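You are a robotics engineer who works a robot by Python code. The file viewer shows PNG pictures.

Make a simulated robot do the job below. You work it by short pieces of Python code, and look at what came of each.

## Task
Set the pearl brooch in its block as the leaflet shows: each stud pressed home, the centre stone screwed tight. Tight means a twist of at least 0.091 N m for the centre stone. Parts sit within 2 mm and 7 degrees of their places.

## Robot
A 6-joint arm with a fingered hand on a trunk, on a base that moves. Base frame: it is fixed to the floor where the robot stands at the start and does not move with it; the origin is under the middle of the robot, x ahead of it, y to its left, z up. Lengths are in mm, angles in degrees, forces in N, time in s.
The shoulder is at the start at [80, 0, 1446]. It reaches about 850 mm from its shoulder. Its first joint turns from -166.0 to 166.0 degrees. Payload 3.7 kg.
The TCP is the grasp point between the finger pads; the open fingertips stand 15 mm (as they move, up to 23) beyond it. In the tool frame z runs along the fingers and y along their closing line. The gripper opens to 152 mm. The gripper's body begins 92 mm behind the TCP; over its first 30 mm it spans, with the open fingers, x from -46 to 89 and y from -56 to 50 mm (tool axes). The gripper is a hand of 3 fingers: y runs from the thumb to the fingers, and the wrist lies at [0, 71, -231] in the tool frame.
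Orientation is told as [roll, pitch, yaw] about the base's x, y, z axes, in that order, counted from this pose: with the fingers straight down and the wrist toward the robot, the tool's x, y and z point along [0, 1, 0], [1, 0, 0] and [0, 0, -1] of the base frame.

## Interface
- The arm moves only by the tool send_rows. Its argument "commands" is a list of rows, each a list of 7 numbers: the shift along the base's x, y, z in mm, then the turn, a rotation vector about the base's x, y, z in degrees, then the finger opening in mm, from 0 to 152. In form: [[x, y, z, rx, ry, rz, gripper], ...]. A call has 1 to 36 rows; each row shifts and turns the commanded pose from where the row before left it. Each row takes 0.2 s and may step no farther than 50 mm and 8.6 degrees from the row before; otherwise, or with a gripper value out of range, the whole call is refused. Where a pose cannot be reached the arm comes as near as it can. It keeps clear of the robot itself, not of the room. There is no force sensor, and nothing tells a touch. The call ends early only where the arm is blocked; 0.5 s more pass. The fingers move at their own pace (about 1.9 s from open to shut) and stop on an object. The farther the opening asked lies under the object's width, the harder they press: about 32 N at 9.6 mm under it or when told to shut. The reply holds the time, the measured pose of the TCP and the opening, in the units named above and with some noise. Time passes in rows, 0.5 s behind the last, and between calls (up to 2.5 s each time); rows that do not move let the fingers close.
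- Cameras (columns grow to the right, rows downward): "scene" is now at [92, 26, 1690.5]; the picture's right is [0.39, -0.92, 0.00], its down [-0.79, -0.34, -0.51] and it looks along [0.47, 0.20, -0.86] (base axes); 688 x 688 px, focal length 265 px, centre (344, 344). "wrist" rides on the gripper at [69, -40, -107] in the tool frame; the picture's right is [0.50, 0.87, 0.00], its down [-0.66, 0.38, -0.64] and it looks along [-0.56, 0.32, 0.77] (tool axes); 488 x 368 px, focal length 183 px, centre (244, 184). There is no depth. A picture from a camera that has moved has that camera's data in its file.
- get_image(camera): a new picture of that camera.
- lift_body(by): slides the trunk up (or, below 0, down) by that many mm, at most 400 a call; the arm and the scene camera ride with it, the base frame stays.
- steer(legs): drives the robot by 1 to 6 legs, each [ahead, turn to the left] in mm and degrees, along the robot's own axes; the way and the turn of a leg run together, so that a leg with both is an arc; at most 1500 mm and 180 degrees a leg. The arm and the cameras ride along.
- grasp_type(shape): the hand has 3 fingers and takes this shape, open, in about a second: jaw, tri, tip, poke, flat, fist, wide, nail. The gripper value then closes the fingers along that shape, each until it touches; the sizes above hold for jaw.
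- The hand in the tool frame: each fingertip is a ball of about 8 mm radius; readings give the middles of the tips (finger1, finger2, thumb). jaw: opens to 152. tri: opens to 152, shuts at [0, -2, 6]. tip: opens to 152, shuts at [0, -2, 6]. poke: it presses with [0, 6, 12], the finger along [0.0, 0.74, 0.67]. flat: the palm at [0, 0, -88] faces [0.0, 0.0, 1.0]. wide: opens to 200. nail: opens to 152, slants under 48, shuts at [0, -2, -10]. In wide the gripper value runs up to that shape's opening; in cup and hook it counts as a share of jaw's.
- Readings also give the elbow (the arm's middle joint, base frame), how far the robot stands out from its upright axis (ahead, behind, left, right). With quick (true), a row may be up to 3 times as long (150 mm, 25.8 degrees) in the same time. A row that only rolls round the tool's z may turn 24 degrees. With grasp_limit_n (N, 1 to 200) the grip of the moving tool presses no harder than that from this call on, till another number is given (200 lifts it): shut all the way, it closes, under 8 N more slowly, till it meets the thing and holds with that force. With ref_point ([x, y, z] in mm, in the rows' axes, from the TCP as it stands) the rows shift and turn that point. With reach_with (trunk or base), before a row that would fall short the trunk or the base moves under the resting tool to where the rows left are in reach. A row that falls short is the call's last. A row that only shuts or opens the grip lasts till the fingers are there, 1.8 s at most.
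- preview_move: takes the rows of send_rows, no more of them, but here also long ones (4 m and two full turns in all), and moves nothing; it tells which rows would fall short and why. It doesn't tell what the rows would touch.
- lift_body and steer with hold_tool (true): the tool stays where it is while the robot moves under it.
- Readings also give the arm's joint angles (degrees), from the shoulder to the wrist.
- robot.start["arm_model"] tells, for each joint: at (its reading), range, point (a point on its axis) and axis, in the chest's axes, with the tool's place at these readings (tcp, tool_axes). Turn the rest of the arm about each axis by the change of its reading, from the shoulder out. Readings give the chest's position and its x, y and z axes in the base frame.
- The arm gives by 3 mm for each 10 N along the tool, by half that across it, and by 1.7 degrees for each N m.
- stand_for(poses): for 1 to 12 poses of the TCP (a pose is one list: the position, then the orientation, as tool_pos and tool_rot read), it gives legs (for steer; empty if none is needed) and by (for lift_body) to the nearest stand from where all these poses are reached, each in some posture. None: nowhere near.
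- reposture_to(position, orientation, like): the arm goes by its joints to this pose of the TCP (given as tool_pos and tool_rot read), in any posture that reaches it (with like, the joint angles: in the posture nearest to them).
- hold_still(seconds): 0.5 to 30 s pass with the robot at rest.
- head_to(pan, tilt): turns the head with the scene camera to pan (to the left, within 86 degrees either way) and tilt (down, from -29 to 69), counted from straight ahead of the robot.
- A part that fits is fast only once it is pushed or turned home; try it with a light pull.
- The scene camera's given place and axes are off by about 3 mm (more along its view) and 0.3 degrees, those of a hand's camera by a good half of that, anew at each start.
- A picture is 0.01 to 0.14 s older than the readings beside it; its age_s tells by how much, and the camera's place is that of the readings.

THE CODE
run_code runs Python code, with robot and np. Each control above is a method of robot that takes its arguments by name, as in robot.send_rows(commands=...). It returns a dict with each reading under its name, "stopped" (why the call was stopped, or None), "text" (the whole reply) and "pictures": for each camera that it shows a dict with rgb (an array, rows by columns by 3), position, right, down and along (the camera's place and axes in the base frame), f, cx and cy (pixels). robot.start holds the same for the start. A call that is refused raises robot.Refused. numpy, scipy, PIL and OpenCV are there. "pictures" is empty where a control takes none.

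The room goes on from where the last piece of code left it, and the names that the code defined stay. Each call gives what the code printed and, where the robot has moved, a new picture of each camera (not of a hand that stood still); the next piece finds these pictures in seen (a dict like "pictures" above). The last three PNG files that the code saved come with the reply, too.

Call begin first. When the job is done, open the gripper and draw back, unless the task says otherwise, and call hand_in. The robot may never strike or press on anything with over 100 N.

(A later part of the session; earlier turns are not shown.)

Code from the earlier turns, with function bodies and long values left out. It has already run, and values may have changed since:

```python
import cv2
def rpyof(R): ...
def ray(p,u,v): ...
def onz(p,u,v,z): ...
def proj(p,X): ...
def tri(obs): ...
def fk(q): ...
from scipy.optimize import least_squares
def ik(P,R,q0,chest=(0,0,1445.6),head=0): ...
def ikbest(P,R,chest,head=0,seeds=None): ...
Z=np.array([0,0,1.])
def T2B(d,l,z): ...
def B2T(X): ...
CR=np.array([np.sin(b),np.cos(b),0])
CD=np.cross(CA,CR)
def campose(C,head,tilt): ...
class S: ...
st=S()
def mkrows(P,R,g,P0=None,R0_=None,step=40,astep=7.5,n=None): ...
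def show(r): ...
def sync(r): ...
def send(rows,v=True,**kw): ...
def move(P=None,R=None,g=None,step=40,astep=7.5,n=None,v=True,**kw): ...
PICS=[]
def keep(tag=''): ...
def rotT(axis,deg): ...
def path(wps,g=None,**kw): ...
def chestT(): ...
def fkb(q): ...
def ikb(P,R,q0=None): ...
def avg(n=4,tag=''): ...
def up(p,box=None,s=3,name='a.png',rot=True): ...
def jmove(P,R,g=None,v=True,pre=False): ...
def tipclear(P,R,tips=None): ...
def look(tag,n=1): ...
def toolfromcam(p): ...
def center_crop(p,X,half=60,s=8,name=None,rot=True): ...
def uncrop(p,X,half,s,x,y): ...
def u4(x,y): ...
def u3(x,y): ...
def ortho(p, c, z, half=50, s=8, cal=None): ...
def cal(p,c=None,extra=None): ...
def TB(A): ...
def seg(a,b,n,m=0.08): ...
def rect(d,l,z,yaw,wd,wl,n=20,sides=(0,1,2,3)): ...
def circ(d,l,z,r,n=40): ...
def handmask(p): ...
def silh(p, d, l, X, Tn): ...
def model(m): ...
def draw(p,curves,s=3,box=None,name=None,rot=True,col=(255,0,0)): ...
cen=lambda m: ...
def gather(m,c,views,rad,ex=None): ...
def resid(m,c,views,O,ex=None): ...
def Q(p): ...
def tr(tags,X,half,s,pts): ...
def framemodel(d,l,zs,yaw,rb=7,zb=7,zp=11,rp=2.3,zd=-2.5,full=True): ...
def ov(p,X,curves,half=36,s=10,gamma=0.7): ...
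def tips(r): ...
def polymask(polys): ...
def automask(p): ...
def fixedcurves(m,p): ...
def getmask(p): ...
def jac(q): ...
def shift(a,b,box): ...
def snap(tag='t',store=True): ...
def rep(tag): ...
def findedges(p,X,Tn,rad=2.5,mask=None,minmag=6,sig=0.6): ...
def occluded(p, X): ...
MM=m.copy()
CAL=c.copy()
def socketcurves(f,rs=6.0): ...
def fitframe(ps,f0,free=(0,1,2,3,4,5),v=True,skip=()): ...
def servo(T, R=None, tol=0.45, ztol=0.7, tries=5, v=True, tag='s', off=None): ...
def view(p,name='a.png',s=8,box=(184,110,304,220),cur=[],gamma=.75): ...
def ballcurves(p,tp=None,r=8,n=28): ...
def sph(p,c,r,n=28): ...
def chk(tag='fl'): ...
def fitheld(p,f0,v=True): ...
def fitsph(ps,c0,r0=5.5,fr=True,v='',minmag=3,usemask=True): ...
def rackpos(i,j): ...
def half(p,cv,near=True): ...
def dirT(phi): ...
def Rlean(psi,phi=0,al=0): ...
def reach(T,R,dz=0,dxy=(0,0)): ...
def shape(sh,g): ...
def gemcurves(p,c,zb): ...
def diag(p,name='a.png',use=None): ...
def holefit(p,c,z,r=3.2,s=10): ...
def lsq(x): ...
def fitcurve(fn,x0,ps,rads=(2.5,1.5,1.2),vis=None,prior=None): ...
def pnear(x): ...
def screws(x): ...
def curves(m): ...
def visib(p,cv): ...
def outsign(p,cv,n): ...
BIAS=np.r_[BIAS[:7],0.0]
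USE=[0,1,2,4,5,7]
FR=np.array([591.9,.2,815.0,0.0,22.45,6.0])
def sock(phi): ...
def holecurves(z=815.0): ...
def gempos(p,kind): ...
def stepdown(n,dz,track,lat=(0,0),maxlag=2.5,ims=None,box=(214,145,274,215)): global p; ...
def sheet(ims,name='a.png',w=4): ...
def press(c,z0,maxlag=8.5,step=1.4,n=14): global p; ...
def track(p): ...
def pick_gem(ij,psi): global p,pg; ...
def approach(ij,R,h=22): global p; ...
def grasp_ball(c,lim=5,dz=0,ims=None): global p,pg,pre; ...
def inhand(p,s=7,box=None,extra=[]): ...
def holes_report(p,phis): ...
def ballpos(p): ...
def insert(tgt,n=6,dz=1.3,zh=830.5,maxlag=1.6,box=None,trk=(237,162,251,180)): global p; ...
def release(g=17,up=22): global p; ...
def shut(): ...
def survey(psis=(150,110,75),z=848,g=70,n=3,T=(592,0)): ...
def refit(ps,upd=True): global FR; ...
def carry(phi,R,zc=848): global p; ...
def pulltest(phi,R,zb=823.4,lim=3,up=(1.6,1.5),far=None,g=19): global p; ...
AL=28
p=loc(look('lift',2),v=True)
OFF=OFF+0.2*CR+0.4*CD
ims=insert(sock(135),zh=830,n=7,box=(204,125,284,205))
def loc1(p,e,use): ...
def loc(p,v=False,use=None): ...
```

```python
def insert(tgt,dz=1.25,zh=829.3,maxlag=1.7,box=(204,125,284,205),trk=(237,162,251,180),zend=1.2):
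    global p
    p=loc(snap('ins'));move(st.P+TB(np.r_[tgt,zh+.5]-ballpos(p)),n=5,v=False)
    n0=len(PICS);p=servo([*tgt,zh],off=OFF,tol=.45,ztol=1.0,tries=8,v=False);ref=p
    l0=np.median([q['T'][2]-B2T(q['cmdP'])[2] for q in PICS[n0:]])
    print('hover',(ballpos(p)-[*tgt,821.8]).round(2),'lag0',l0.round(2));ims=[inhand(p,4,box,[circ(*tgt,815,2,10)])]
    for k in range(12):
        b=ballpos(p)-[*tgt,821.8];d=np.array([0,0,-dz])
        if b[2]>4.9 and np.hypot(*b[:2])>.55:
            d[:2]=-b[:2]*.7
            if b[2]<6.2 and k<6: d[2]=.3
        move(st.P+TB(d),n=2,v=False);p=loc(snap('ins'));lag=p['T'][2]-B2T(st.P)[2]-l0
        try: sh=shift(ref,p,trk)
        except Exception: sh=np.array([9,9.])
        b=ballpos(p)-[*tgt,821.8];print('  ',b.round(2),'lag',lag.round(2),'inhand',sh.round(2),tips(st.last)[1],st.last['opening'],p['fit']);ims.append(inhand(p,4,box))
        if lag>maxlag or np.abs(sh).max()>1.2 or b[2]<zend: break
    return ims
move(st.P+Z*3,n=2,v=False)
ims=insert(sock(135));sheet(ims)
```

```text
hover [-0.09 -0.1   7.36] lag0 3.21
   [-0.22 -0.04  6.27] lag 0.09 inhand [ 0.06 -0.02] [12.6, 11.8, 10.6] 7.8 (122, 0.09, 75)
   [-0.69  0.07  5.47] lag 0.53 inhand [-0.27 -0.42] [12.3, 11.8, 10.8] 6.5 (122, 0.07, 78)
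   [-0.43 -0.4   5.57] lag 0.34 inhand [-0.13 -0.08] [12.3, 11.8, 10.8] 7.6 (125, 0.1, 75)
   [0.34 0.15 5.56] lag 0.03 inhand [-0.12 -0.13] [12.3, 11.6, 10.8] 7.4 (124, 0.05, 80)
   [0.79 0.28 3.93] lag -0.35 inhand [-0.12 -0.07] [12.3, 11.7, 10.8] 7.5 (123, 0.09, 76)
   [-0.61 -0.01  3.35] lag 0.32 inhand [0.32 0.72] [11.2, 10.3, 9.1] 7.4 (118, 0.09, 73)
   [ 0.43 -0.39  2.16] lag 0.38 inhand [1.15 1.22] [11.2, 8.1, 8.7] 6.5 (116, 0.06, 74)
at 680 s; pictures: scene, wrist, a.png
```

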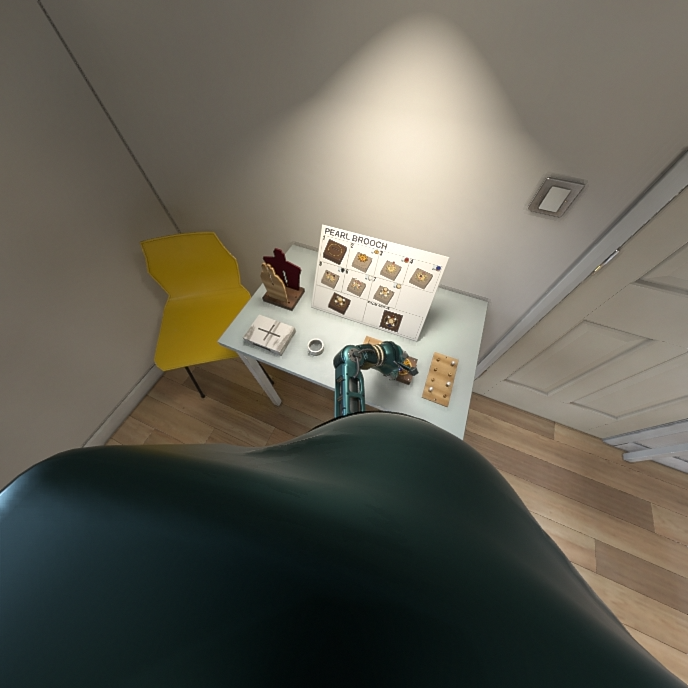

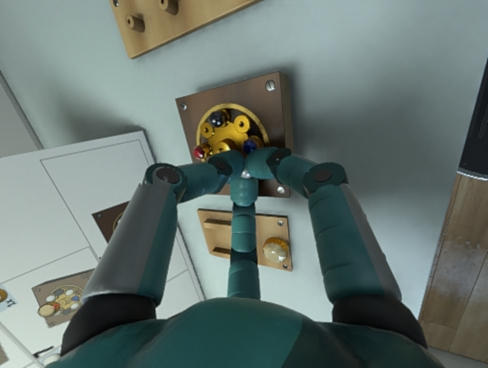

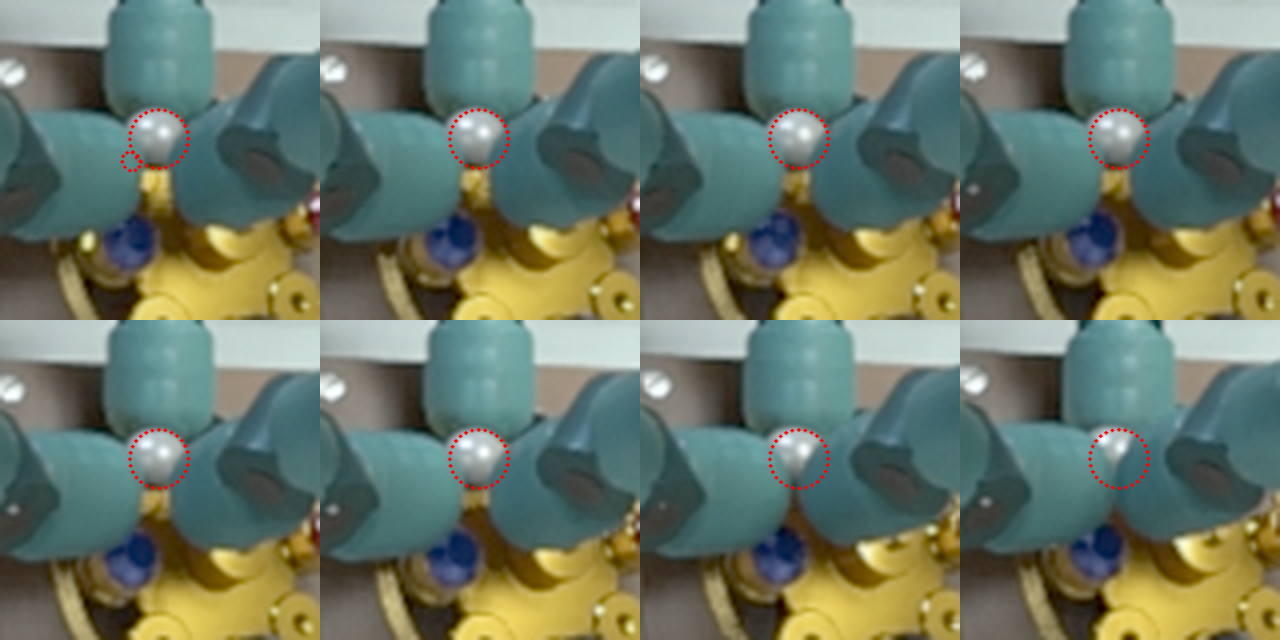

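```python
p=loc(look('ins',4),v=True);print(st.last['fingertips'])
t=sock(135);B2=(229,152,259,186)
qs=[PICS[-5],PICS[-4],PICS[-3],p]
sheet([np.array(view(q,None,box=B2,s=12,gamma=.8,cur=[])) for q in qs]+[np.array(view(PICS[-5],None,box=B2,s=12,gamma=.8,cur=[sph(PICS[-5],ballpos(PICS[-5]),5.5)]))]+[np.array(view(p,None,box=B2,s=12,gamma=.8,cur=[sph(p,cc,5.5)])) for cc in (np.r_[t,821.6],np.r_[t,824],np.r_[t,826.3])])
```

```text
ins T [574.68  16.89 828.99] rpy [ -0.39  27.8  159.52] vs cmd [ 0.03 -1.91  3.61] (119, 0.06, 77)
[[8.4, 4.7, 4.6], [-8.2, 5.5, 4.1], [0.4, -8.7, 5.1]]
at 682 s; pictures: scene, wrist, a.png
```

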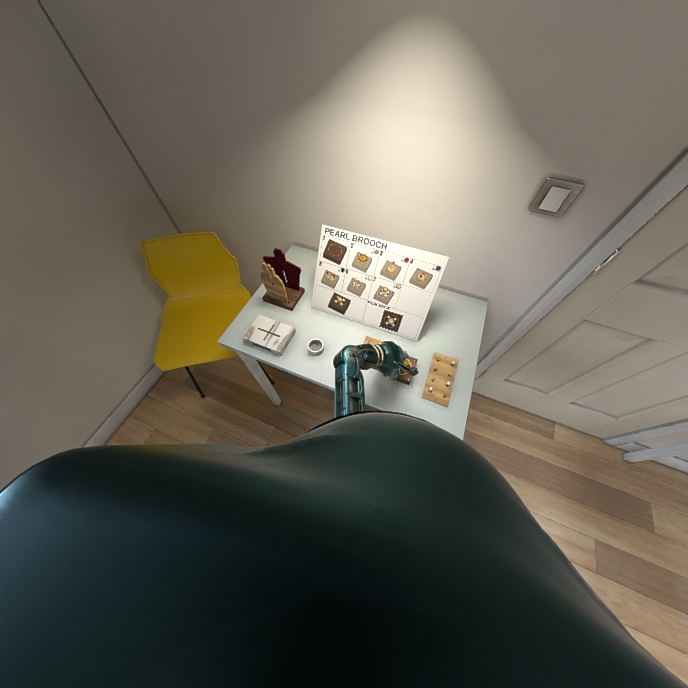

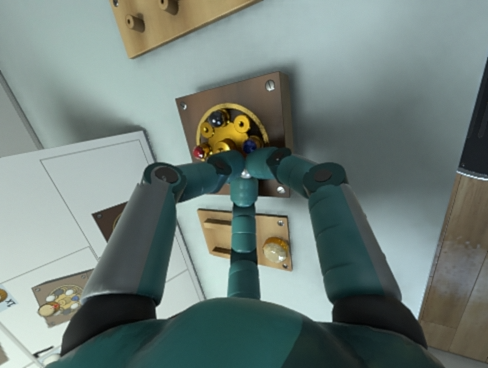

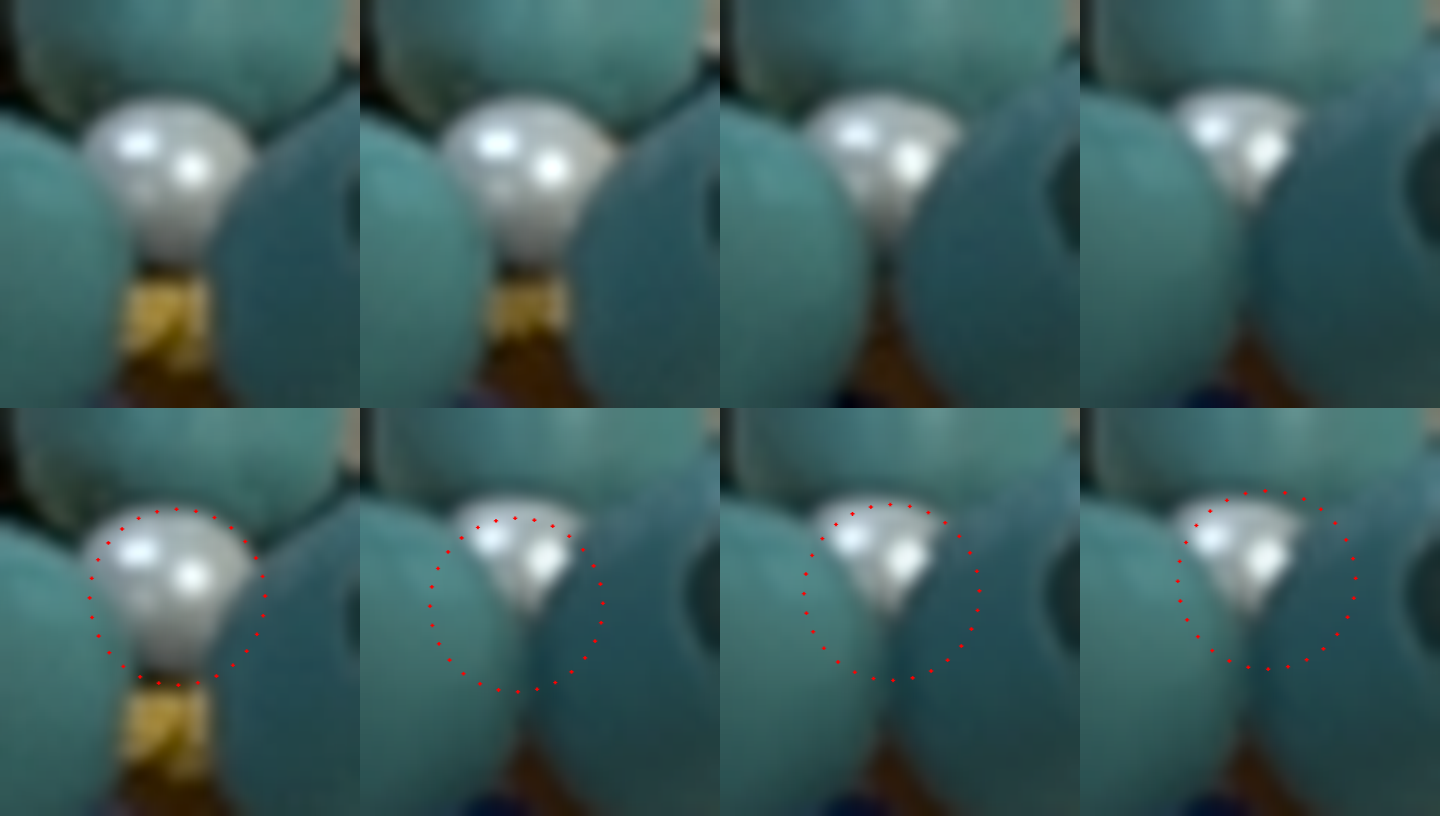

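```python
for q in PICS[-9:]:
    print((ballpos(q)-[*t,821.8]).round(2),[(a,(holefit(q,sock(a),815.0)[0]-sock(a)).round(2).tolist()) for a in (225,315)])
```

```text
[-0.09 -0.1   7.36] [(225, [0.17, -1.28]), (315, [0.01, -0.7])]
[-0.22 -0.04  6.27] [(225, [0.13, -1.2]), (315, [-0.22, -0.61])]
[-0.69  0.07  5.47] [(225, [-0.2, -1.15]), (315, [-0.4, -0.79])]
[-0.43 -0.4   5.57] [(225, [-0.22, -1.24]), (315, [-0.31, -0.76])]
[0.34 0.15 5.56] [(225, [-0.07, -0.91]), (315, [-0.3, -0.78])]
[0.79 0.28 3.93] [(225, [0.16, -0.95]), (315, [-0.2, -0.78])]
[-0.61 -0.01  3.35] [(225, [-0.18, -0.9]), (315, [-0.53, -0.73])]
[ 0.43 -0.39  2.16] [(225, [-0.08, -0.79]), (315, [-0.21, -1.16])]
[ 0.34 -0.32  2.18] [(225, [-0.06, -0.81]), (315, [-0.38, -0.97])]
at 682 s; pictures: none, as the robot has not moved
```

```python
ims=[]
for dz in (2.5,3,8):
    move(st.P+Z*dz,n=3,v=False);p=loc(look('up',3));print((ballpos(p)-[*t,821.8]).round(2),tips(st.last),[(a,(holefit(p,sock(a),815.0)[0]-sock(a)).round(2).tolist()) for a in (225,315)])
    ims.append(np.array(view(p,None,box=(224,145,264,190),s=11,gamma=.8,cur=[sph(p,ballpos(p),5.5)])))
sheet(ims)
```

```text
[ 0.47 -0.18  3.78] ('rad', [9.6, 9.9, 8.7], 'z', [4.6, 4.1, 5.1], 'op', 7.5) [(225, [0.0, -0.77]), (315, [-0.28, -0.88])]
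[ 0.42 -0.09  7.17] ('rad', [10.4, 9.3, 8.3], 'z', [4.9, 5.4, 5.4], 'op', 5.9) [(225, [-0.08, -0.73]), (315, [-0.28, -0.66])]
[ 0.41  0.13 15.42] ('rad', [10.4, 10.0, 7.0], 'z', [4.9, 4.7, 5.1], 'op', 5.9) [(225, [0.03, -0.83]), (315, [-0.08, -0.77])]
at 690 s; pictures: scene, wrist, a.png
```

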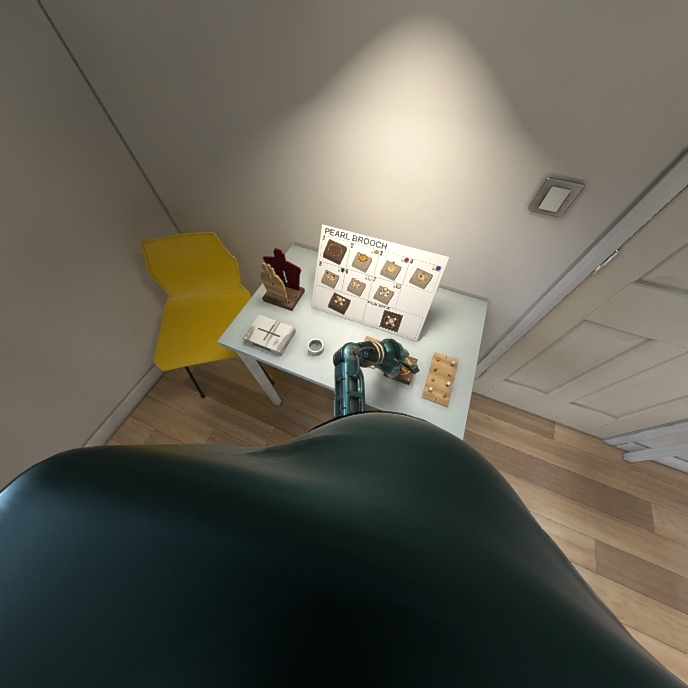

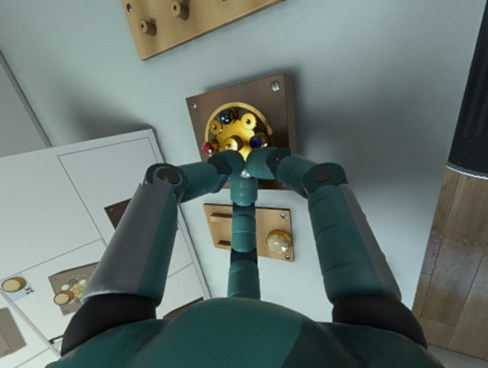

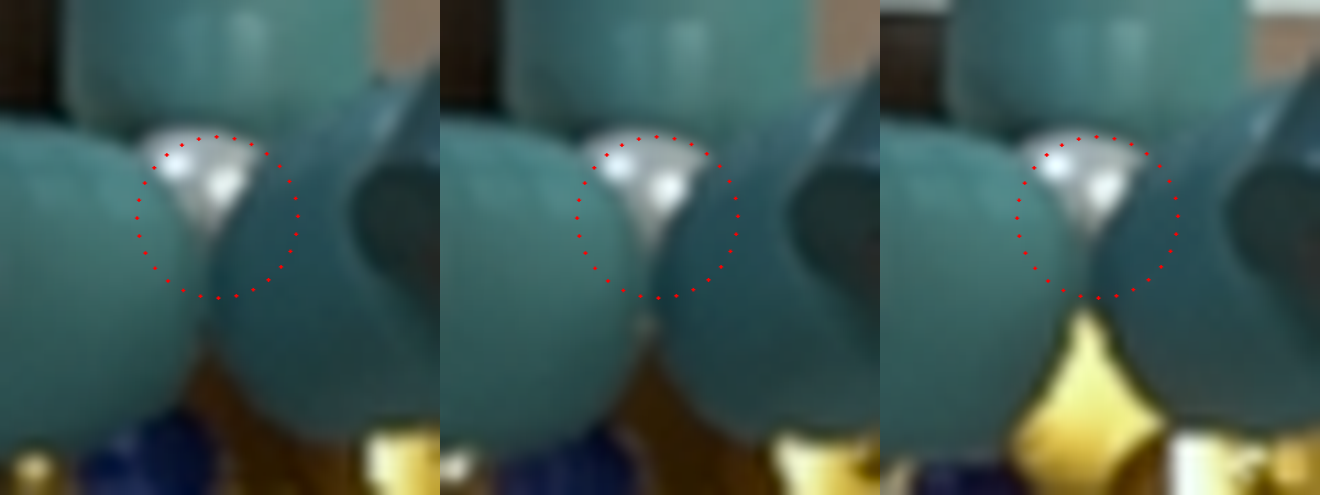

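```python
i0=[i for i,q in enumerate(PICS) if q['tag']=='over'][-1]
for q in PICS[i0:i0+17]:
    loc(q);print(q['tag'],(ballpos(q)-[*t,821.8]).round(2),[(a,(holefit(q,sock(a),815.0)[0]-sock(a)).round(2).tolist()) for a in (225,315)])
```

```text
over [ 1.47  0.58 28.72] [(225, [-0.01, 0.15]), (315, [-0.18, 0.36])]
s [ 0.72  0.28 10.58] [(225, [-0.12, 0.2]), (315, [-0.29, 0.3])]
s [-1.59 -0.28  8.55] [(225, [-0.03, -0.88]), (315, [-0.35, -0.23])]
s [-0.4   0.19  8.44] [(225, [0.02, -0.8]), (315, [-0.04, -0.22])]
s [0.4 0.7 7.6] [(225, [-0.16, -0.65]), (315, [-0.42, -0.92])]
s [0.49 0.26 7.71] [(225, [-0.04, -0.87]), (315, [-0.14, -0.85])]
s [-0.09 -0.69  8.77] [(225, [0.26, -1.39]), (315, [-0.01, -0.75])]
s [-0.12 -0.59  8.9 ] [(225, [0.31, -1.37]), (315, [-0.03, -0.75])]
s [-0.37 -0.26  7.9 ] [(225, [-0.04, -1.27]), (315, [-0.33, -0.73])]
s [0.59 0.36 7.7 ] [(225, [-0.01, -0.91]), (315, [-0.11, -0.9])]
ins [0.53 0.5  6.87] [(225, [-0.01, -0.85]), (315, [-0.18, -0.86])]
ins [0.39 0.49 5.82] [(225, [-0.05, -0.88]), (315, [-0.25, -0.96])]
ins [0.53 0.53 4.72] [(225, [-0.03, -0.82]), (315, [-0.14, -0.94])]
ins [0.55 0.16 7.77] [(225, [0.02, -0.74]), (315, [-0.05, -1.07])]
s [0.47 0.29 7.54] [(225, [0.15, -0.85]), (315, [-0.17, -0.88])]
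s [-0.09 -0.1   7.36] [(225, [0.17, -1.28]), (315, [0.01, -0.7])]
ins [-0.22 -0.04  6.27] [(225, [0.13, -1.2]), (315, [-0.22, -0.61])]
at 690 s; pictures: none, as the robot has not moved
```

```python
OFF=OFF+[0,.45,-1.4]
def framepose(p,phis,prev):
    # prev=(d,l,yaw); measured open holes pull it
    x0=np.array(prev,float);hp=lambda x,a:x[:2]+22.45*np.array([np.cos(np.radians(a+x[2])),np.sin(np.radians(a+x[2]))]);obs=[]
    for a in phis:
        h=holefit(p,hp(x0,a),815.0)
        if h[0] is not None and h[1]>.45 and np.linalg.norm(h[0]-hp(x0,a))<1.8: obs.append((a,h[0]))
    g=lambda x:np.r_[np.concatenate([hp(x,a)-b for a,b in obs] or [[0]]),(x[:2]-x0[:2])*.15,(x[2]-x0[2])*.3]
    x=least_squares(g,x0).x;return x,len(obs)
def insert2(phi,track,dz=1.2,zh=829.3,maxlag=2.2,box=(204,125,284,205),zend=1.0,nmax=16):
    global p
    def upd(p):
        x,n=track(p);FR[[0,1,3]]=x;return ballpos(p)-[*sock(phi),821.6],n
    p=loc(snap('ins'));b,n=upd(p);l0=p['T'][2]-B2T(st.P)[2]
    move(st.P+TB([-b[0],-b[1],zh-821.6-b[2]]),n=5,v=False);ims=[];hold=0;lags=[l0]
    for k in range(nmax):
        p=loc(snap('ins'));b,n=upd(p);lag=p['T'][2]-B2T(st.P)[2]
        if b[2]>5.2: lags.append(lag)
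        lag-=np.median(lags)
        print('  ',b.round(2),'lag',lag.round(2),'frame',FR[[0,1,3]].round(2),n,tips(st.last)[1],st.last['opening'],p['fit']);ims.append(inhand(p,4,box))
        if lag>maxlag or b[2]<zend: break
        d=np.array([0,0,-dz])
        if b[2]>4.6 and np.hypot(*b[:2])>.5:
            d[:2]=-b[:2]*.7
            if b[2]<6.2 and hold<5: d[2]=.2 if b[2]>5.2 else .8;hold+=1
        move(st.P+TB(d),n=2,v=False)
    return ims
FR[1]-=.8
ims=insert2(135,lambda p:framepose(p,(225,315),FR[[0,1,3]]));sheet(ims)
```

```text
[0.04 0.1  8.21] lag 0.25 frame [592.12   0.25   1.75] 2 [9.9, 8.9, 7.0] 6.3 (117, 0.08, 72)
   [0.9  0.89 5.69] lag -0.81 frame [591.91   0.     2.49] 2 [9.8, 8.9, 7.0] 7.1 (116, 0.06, 75)
   [0.41 0.6  5.94] lag -0.38 frame [591.92   0.03   2.52] 2 [9.8, 8.9, 7.0] 7.0 (117, 0.07, 75)
   [0.03 0.47 6.68] lag 0.0 frame [592.08   0.     2.5 ] 2 [9.8, 8.8, 7.0] 7.0 (115, 0.12, 71)
   [-0.24  0.48  6.51] lag 0.92 frame [592.    -0.02   2.62] 2 [9.8, 8.8, 7.0] 6.5 (117, 0.08, 75)
   [-0.14  0.6   5.21] lag 0.71 frame [591.82   0.08   2.68] 2 [9.8, 8.3, 7.0] 5.8 (119, 0.09, 71)
   [-0.15  0.44  4.88] lag 0.18 frame [591.82   0.04   2.84] 2 [9.8, 8.3, 7.0] 7.2 (117, 0.08, 72)
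   [-0.22  0.45  4.51] lag 1.01 frame [591.78  -0.03   2.92] 2 [9.8, 8.3, 7.0] 7.6 (119, 0.07, 75)
   [-0.58  0.59  3.53] lag 1.23 frame [591.89   0.04   3.02] 2 [9.8, 8.3, 7.0] 6.3 (115, 0.09, 74)
   [-0.34  0.53  3.04] lag 1.94 frame [591.99   0.07   2.98] 2 [9.9, 8.3, 7.0] 6.9 (116, 0.08, 73)
   [-0.58  0.44  2.85] lag 2.95 frame [592.02   0.02   2.63] 2 [9.9, 8.3, 7.0] 7.9 (118, 0.07, 79)
at 700 s; pictures: scene, wrist, a.png
```

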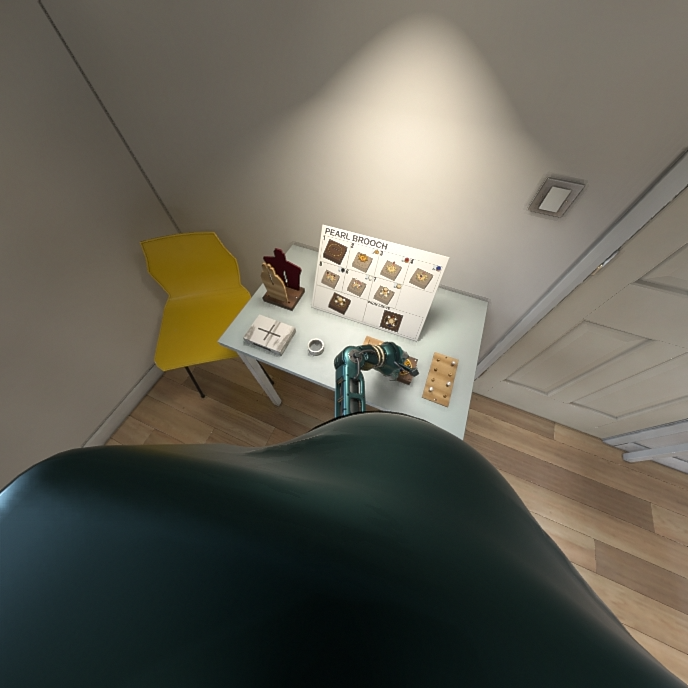

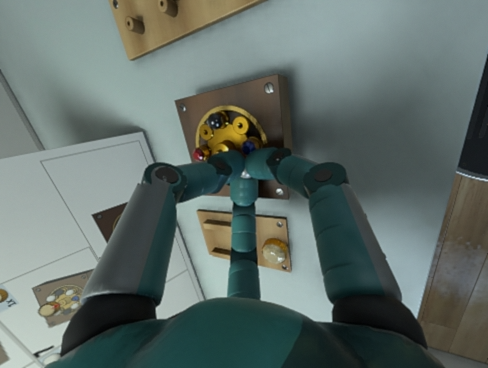

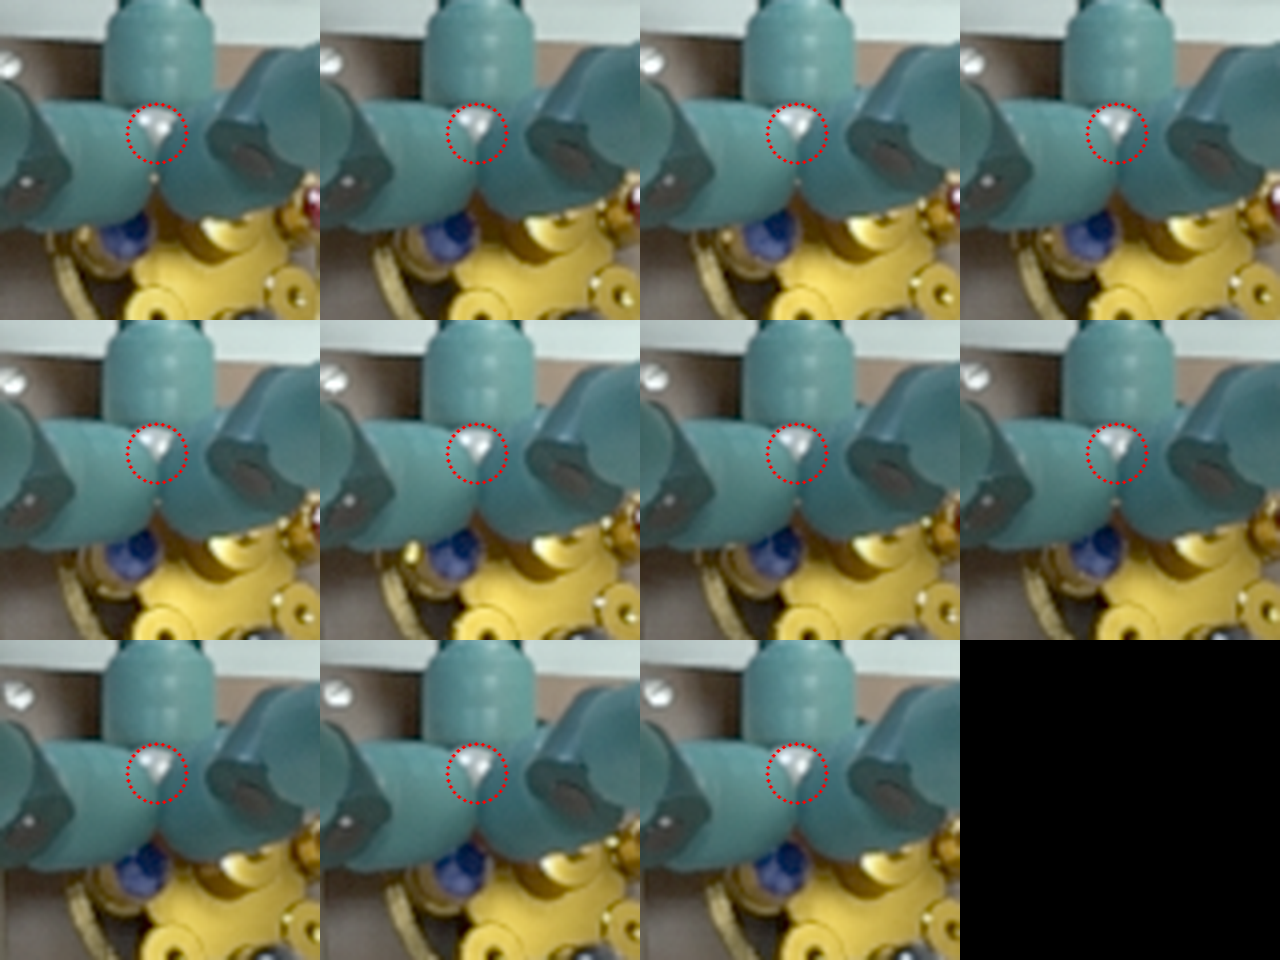

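```python
ref=PICS[-8];l0=p['T'][2]-B2T(st.P)[2]-2.95;ims=[]
def step(d,phi,track,ref,n=2):
    global p
    move(st.P+TB(d),n=n,v=False);p=loc(snap('ins'));x,n=track(p);FR[[0,1,3]]=x;b=ballpos(p)-[*sock(phi),821.6]
    print('  ',b.round(2),'lag',(p['T'][2]-B2T(st.P)[2]-l0).round(2),'frame',x.round(2),'inhand',shift(ref,p,(240,169,250,179)).round(2),tips(st.last)[1:],p['fit'])
    ims.append(np.array(view(p,None,box=(224,145,264,190),s=8,gamma=.8,cur=[sph(p,ballpos(p),5.5)])));return b
trk=lambda p:framepose(p,(225,315),FR[[0,1,3]])
for d in ([.7,-.7,-1],[0,0,-1.2],[0,0,-1.2]):
    b=step(d,135,trk,ref)
sheet(ims)
```

```text
[-0.56  0.41  2.85] lag 3.95 frame [592.03   0.01   2.53] inhand [0.04 0.1 ] ([9.9, 8.3, 7.0], 'z', [3.7, 4.5, 5.1], 'op', 7.8) (120, 0.08, 80)
   [-0.61  0.39  2.85] lag 5.15 frame [592.06   0.02   2.45] inhand [0.04 0.1 ] ([9.9, 8.3, 7.0], 'z', [3.7, 4.5, 5.1], 'op', 7.8) (120, 0.07, 80)
   [-0.63  0.42  2.78] lag 6.28 frame [592.09  -0.01   2.42] inhand [-0.    0.04] ([9.9, 8.3, 7.0], 'z', [3.7, 4.5, 5.1], 'op', 7.8) (120, 0.08, 81)
at 703 s; pictures: scene, wrist, a.png
```

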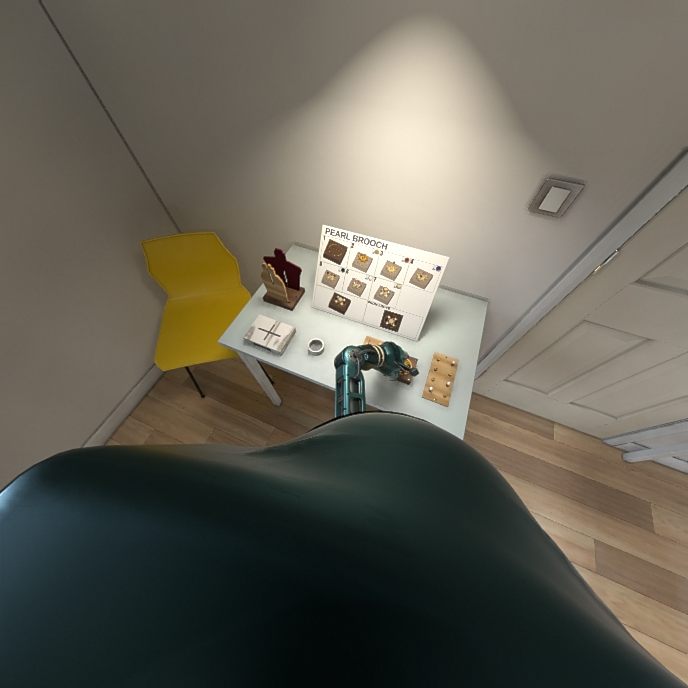

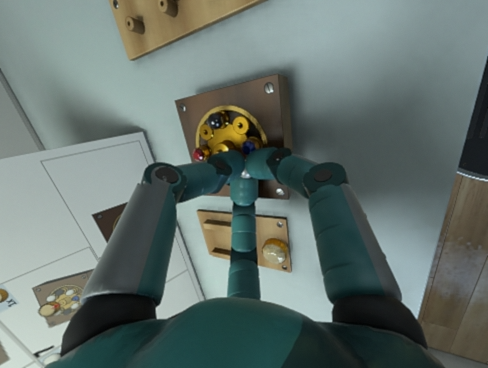

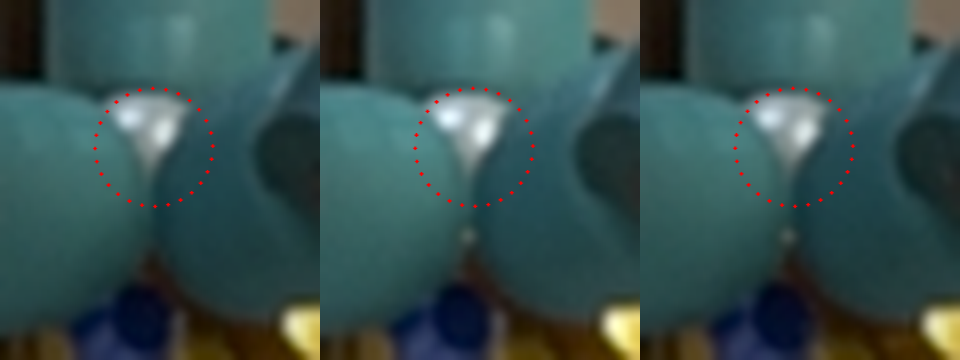

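```python
ims=[]
step([-.4,.4,5.0],135,trk,ref,n=4)
send([[0,0,0,0,0,0,14]],v=False);st.last=robot.hold_still(seconds=.5);p=loc(look('rel',3),v=True);print(tips(st.last));FR[[0,1,3]]=trk(p)[0];print(FR)
sheet([np.array(view(p,None,box=(214,135,274,200),s=9,gamma=.8,cur=cs)) for cs in ([],[sph(p,np.r_[sock(135),821.6],5.5)])])
```

```text
[ 0.45 -0.8   2.39] lag 0.89 frame [591.88   0.11   2.62] inhand [ 0.46 -0.22] ([10.3, 8.3, 7.0], 'z', [4.9, 4.5, 5.1], 'op', 7.7) (117, 0.07, 76)
rel T [574.33  14.54 828.15] rpy [ -0.49  27.87 159.41] vs cmd [-0.26 -0.51  4.44] (119, 0.06, 79)
('rad', [12.9, 9.5, 12.7], 'z', [4.8, 4.5, 4.4], 'op', 13.2)
[591.9084246   0.1471854 815.          2.3394596  22.45        6.       ]
at 708 s; pictures: scene, wrist, a.png
```

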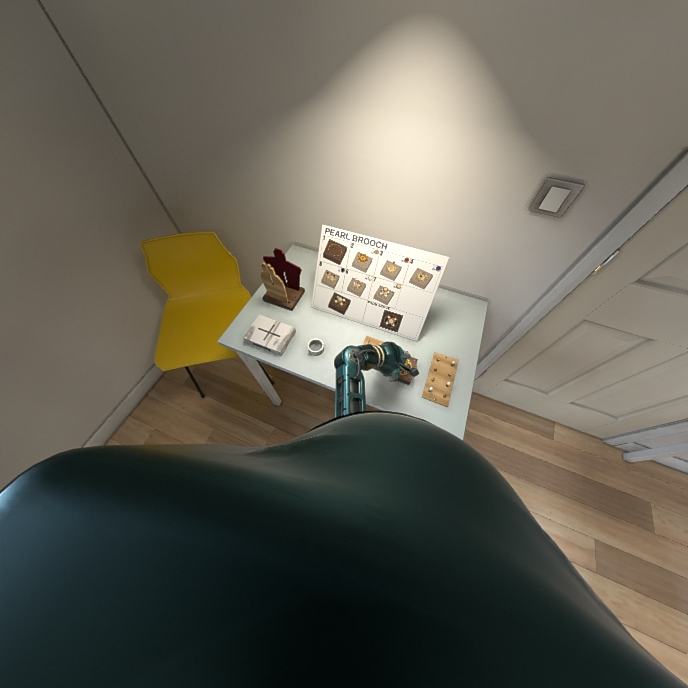

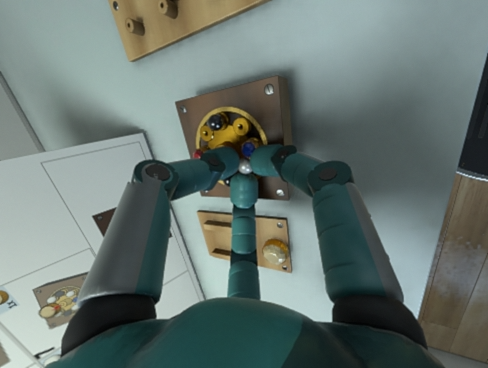

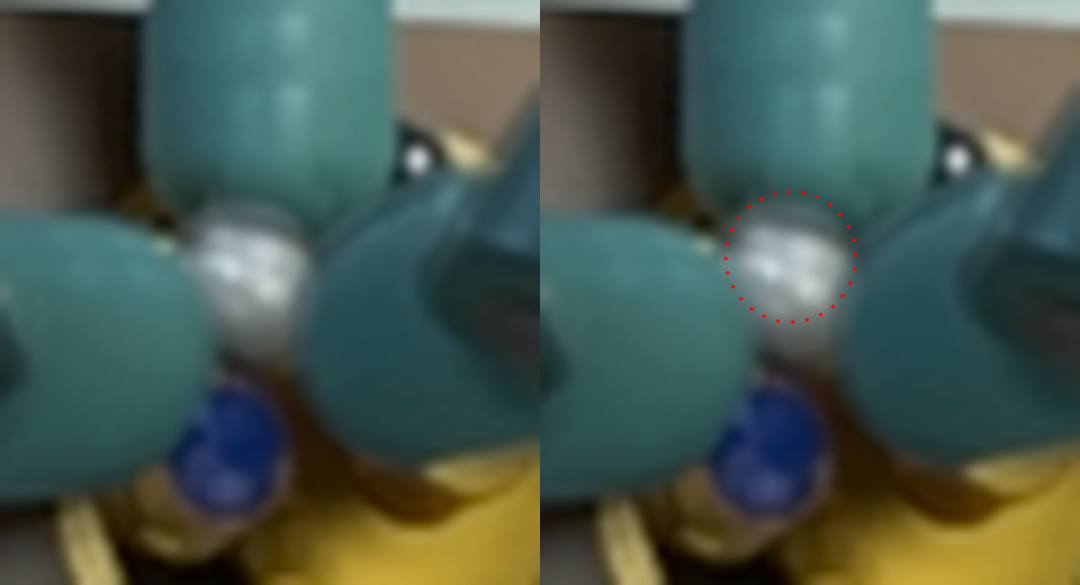

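```python
ims=[]
for k in range(3):
    if k: st.last=robot.hold_still(seconds=1)
    p=loc(snap('rel'),v=True);print(st.last['fingertips'],st.last['opening'])
    ims.append(np.array(view(p,None,box=(219,140,269,195),s=10,gamma=.8,cur=[sph(p,np.r_[sock(135),821.6],5.5)])))
sheet(ims)
```

```text
rel T [574.1   14.65 828.4 ] rpy [ -0.49  27.84 159.37] vs cmd [-0.48 -0.4   4.69] (119, 0.07, 81)
[[11.1, 6.6, 4.8], [-8.3, 4.7, 4.5], [0.4, -12.7, 4.4]] 13.2
rel T [573.68  14.8  827.82] rpy [ -0.46  27.81 159.48] vs cmd [-0.91 -0.25  4.11] (117, 0.06, 79)
[[11.3, 7.6, 4.2], [-9.7, 4.3, 5.5], [0.2, -11.4, 5.1]] 12.9
rel T [573.77  14.45 827.77] rpy [ -0.38  27.83 159.5 ] vs cmd [-0.81 -0.6   4.06] (120, 0.07, 77)
[[11.4, 7.3, 4.7], [-11.9, 7.1, 5.2], [0.2, -11.4, 5.1]] 14.0
at 710 s; pictures: scene, wrist, a.png
```

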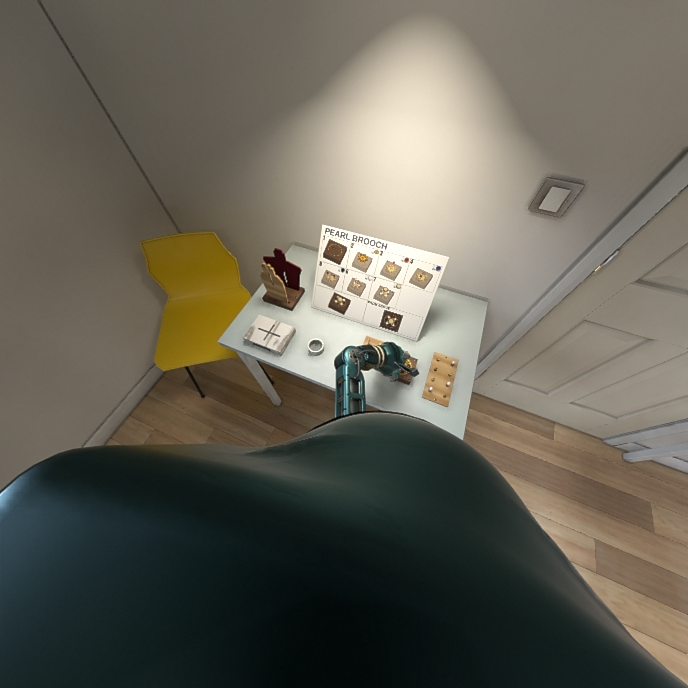

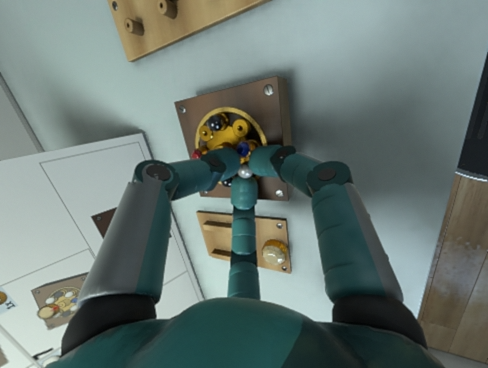

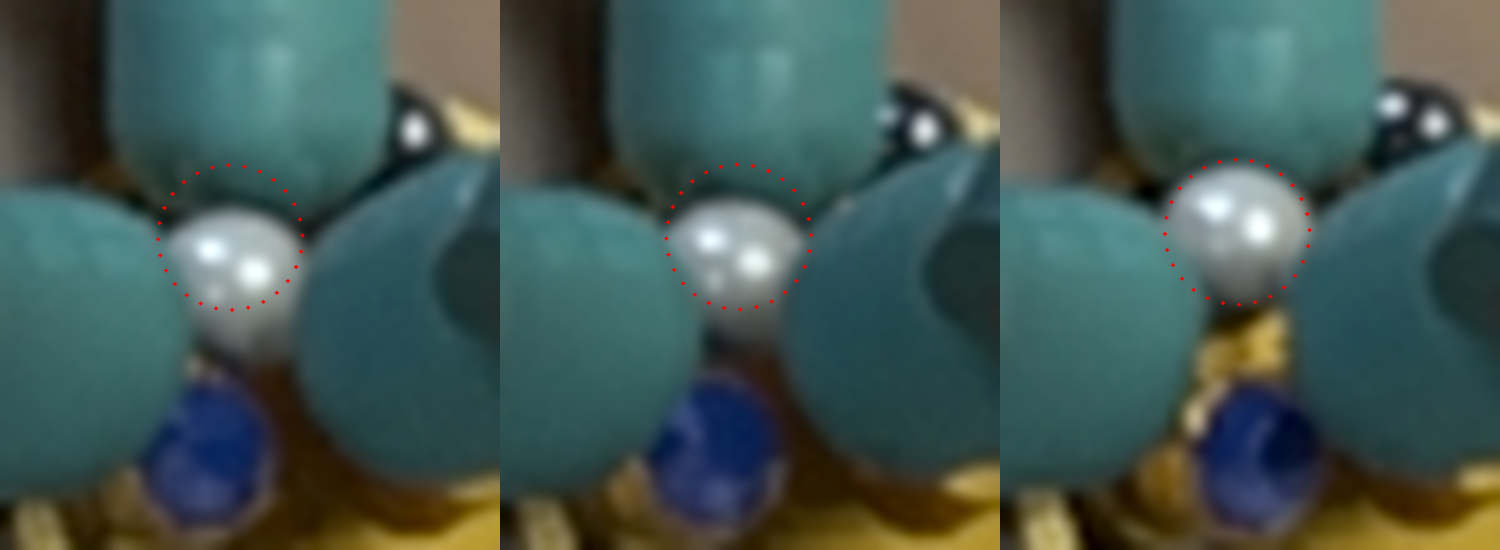

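```python
import inspect
p=loc(snap('chk'),v=True)
view(p,'a.png',box=(184,120,304,230),s=8,gamma=.7,cur=[sph(p,[*sock(a),821.6],5.5) for a in (0,90,135,180,270)])
```

```text
chk T [573.75  14.45 827.79] rpy [ -0.38  27.83 159.5 ] vs cmd [-0.83 -0.6   4.08] (120, 0.07, 77)
at 710 s; pictures: a.png
```

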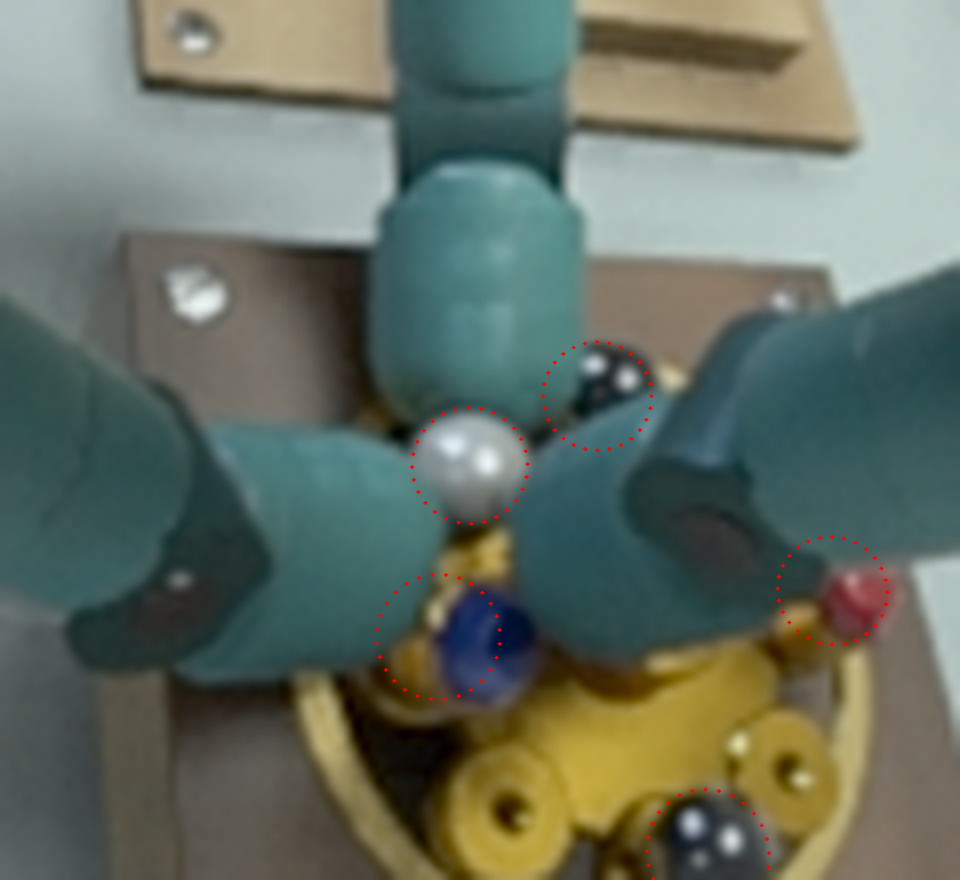

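```python
ims=[]
for q in PICS[-16:]:
    if 'T' not in q: q=loc(q)
    print(q['tag'],q['T'].round(2),q['r'].get('opening'))
    ims.append(np.array(view(q,None,box=(219,165,279,225),s=5,gamma=.7)))
sheet(ims,'a.png',4)
```

```text
ins [574.24  15.61 832.08] 6.5
ins [574.15  15.81 830.78] 5.8
ins [574.09  15.56 830.45] 7.2
ins [573.95  15.48 830.09] 7.6
ins [573.69  15.66 829.1 ] 6.3
ins [574.04  15.65 828.62] 6.9
ins [573.91  15.6  828.42] 7.9
ins [573.97  15.59 828.43] 7.8
ins [573.96  15.61 828.42] 7.8
ins [573.97  15.62 828.35] 7.8
ins [574.81  14.47 827.96] 7.7
rel [574.33  14.54 828.15] 13.2
rel [574.1   14.65 828.4 ] 13.2
rel [573.68  14.8  827.82] 12.9
rel [573.77  14.45 827.77] 14.0
chk [573.75  14.45 827.79] 14.0
at 710 s; pictures: a.png
```

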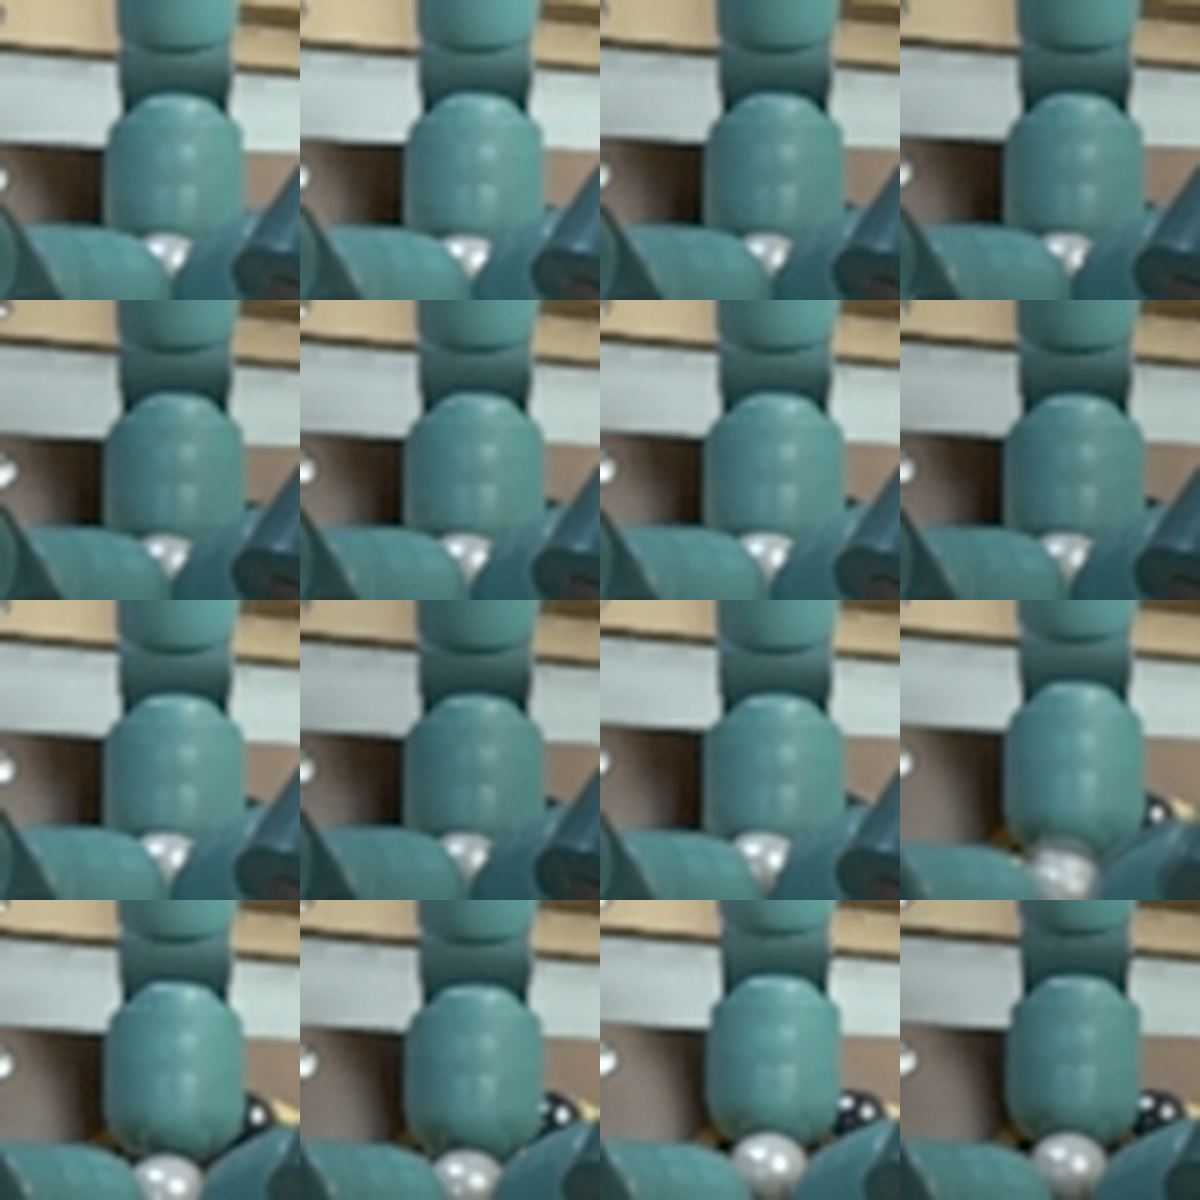

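```python
ims=[]
for q in PICS[-16:][::-1][:9][::-1]:
    im=q['rgb'][160:225,215:300]
    im=(255*(im/255.)**.7).astype(np.uint8)
    ims.append(cv2.resize(im,None,fx=5,fy=5,interpolation=cv2.INTER_CUBIC))
sheet(ims,'a.png',3)
```

```text
at 710 s; pictures: a.png
```

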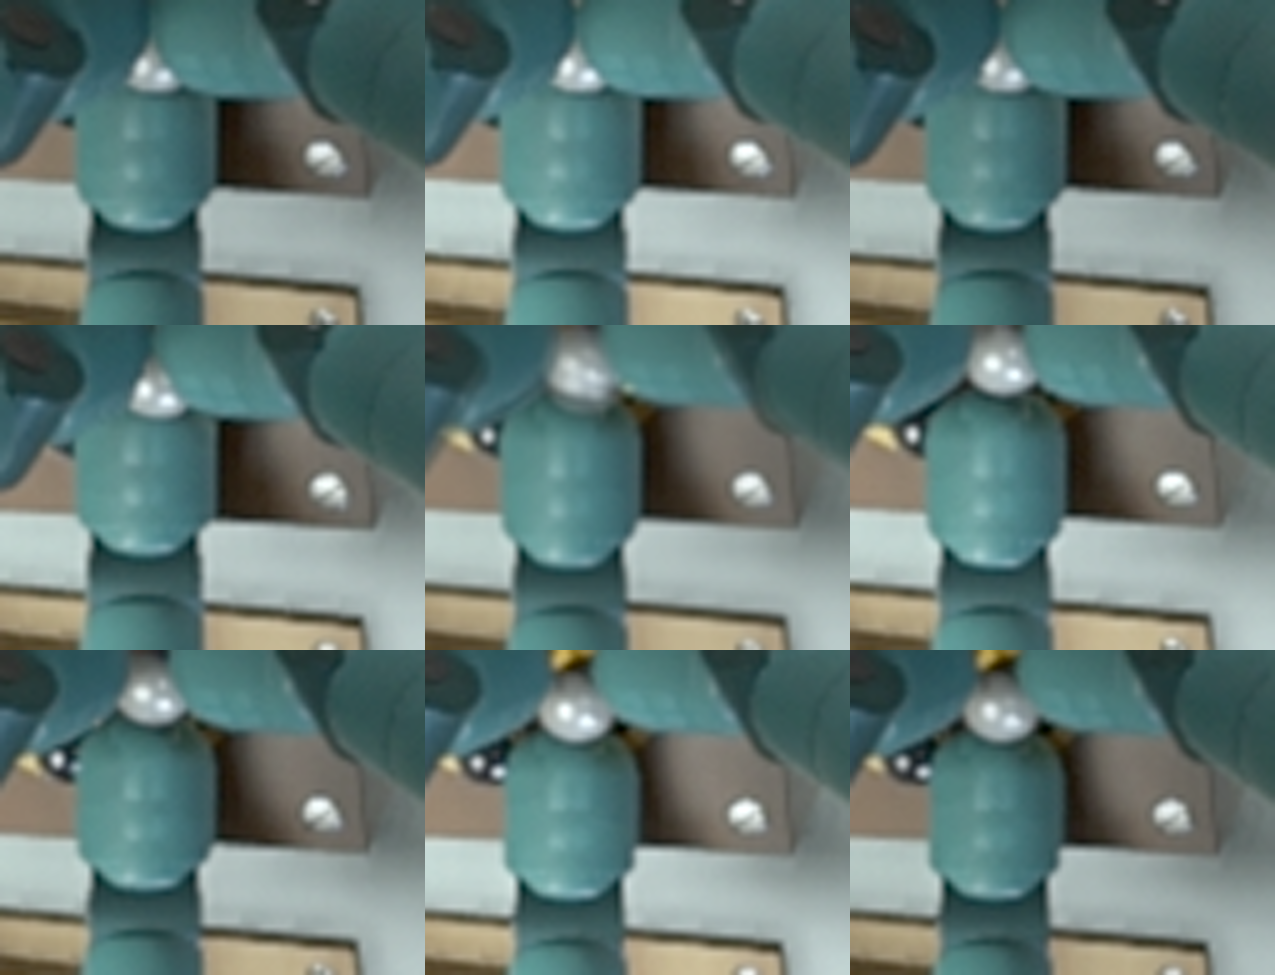

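```python
ims=[]
for q in [PICS[i] for i in (-22,-18,-14,-10,-6,-5,-4,-3,-1)]:
    if 'T' not in q: q=loc(q)
    print(q['tag'],q['T'].round(2))
    ims.append(np.array(view(q,None,box=(205,115,275,185),s=6,gamma=.7)))
sheet(ims,'a.png',3)
```

```text
up [574.74  17.33 842.22]
ins [574.85  15.81 831.52]
ins [574.09  15.56 830.45]
ins [573.91  15.6  828.42]
ins [574.81  14.47 827.96]
rel [574.33  14.54 828.15]
rel [574.1   14.65 828.4 ]
rel [573.68  14.8  827.82]
chk [573.75  14.45 827.79]
at 710 s; pictures: a.png
```

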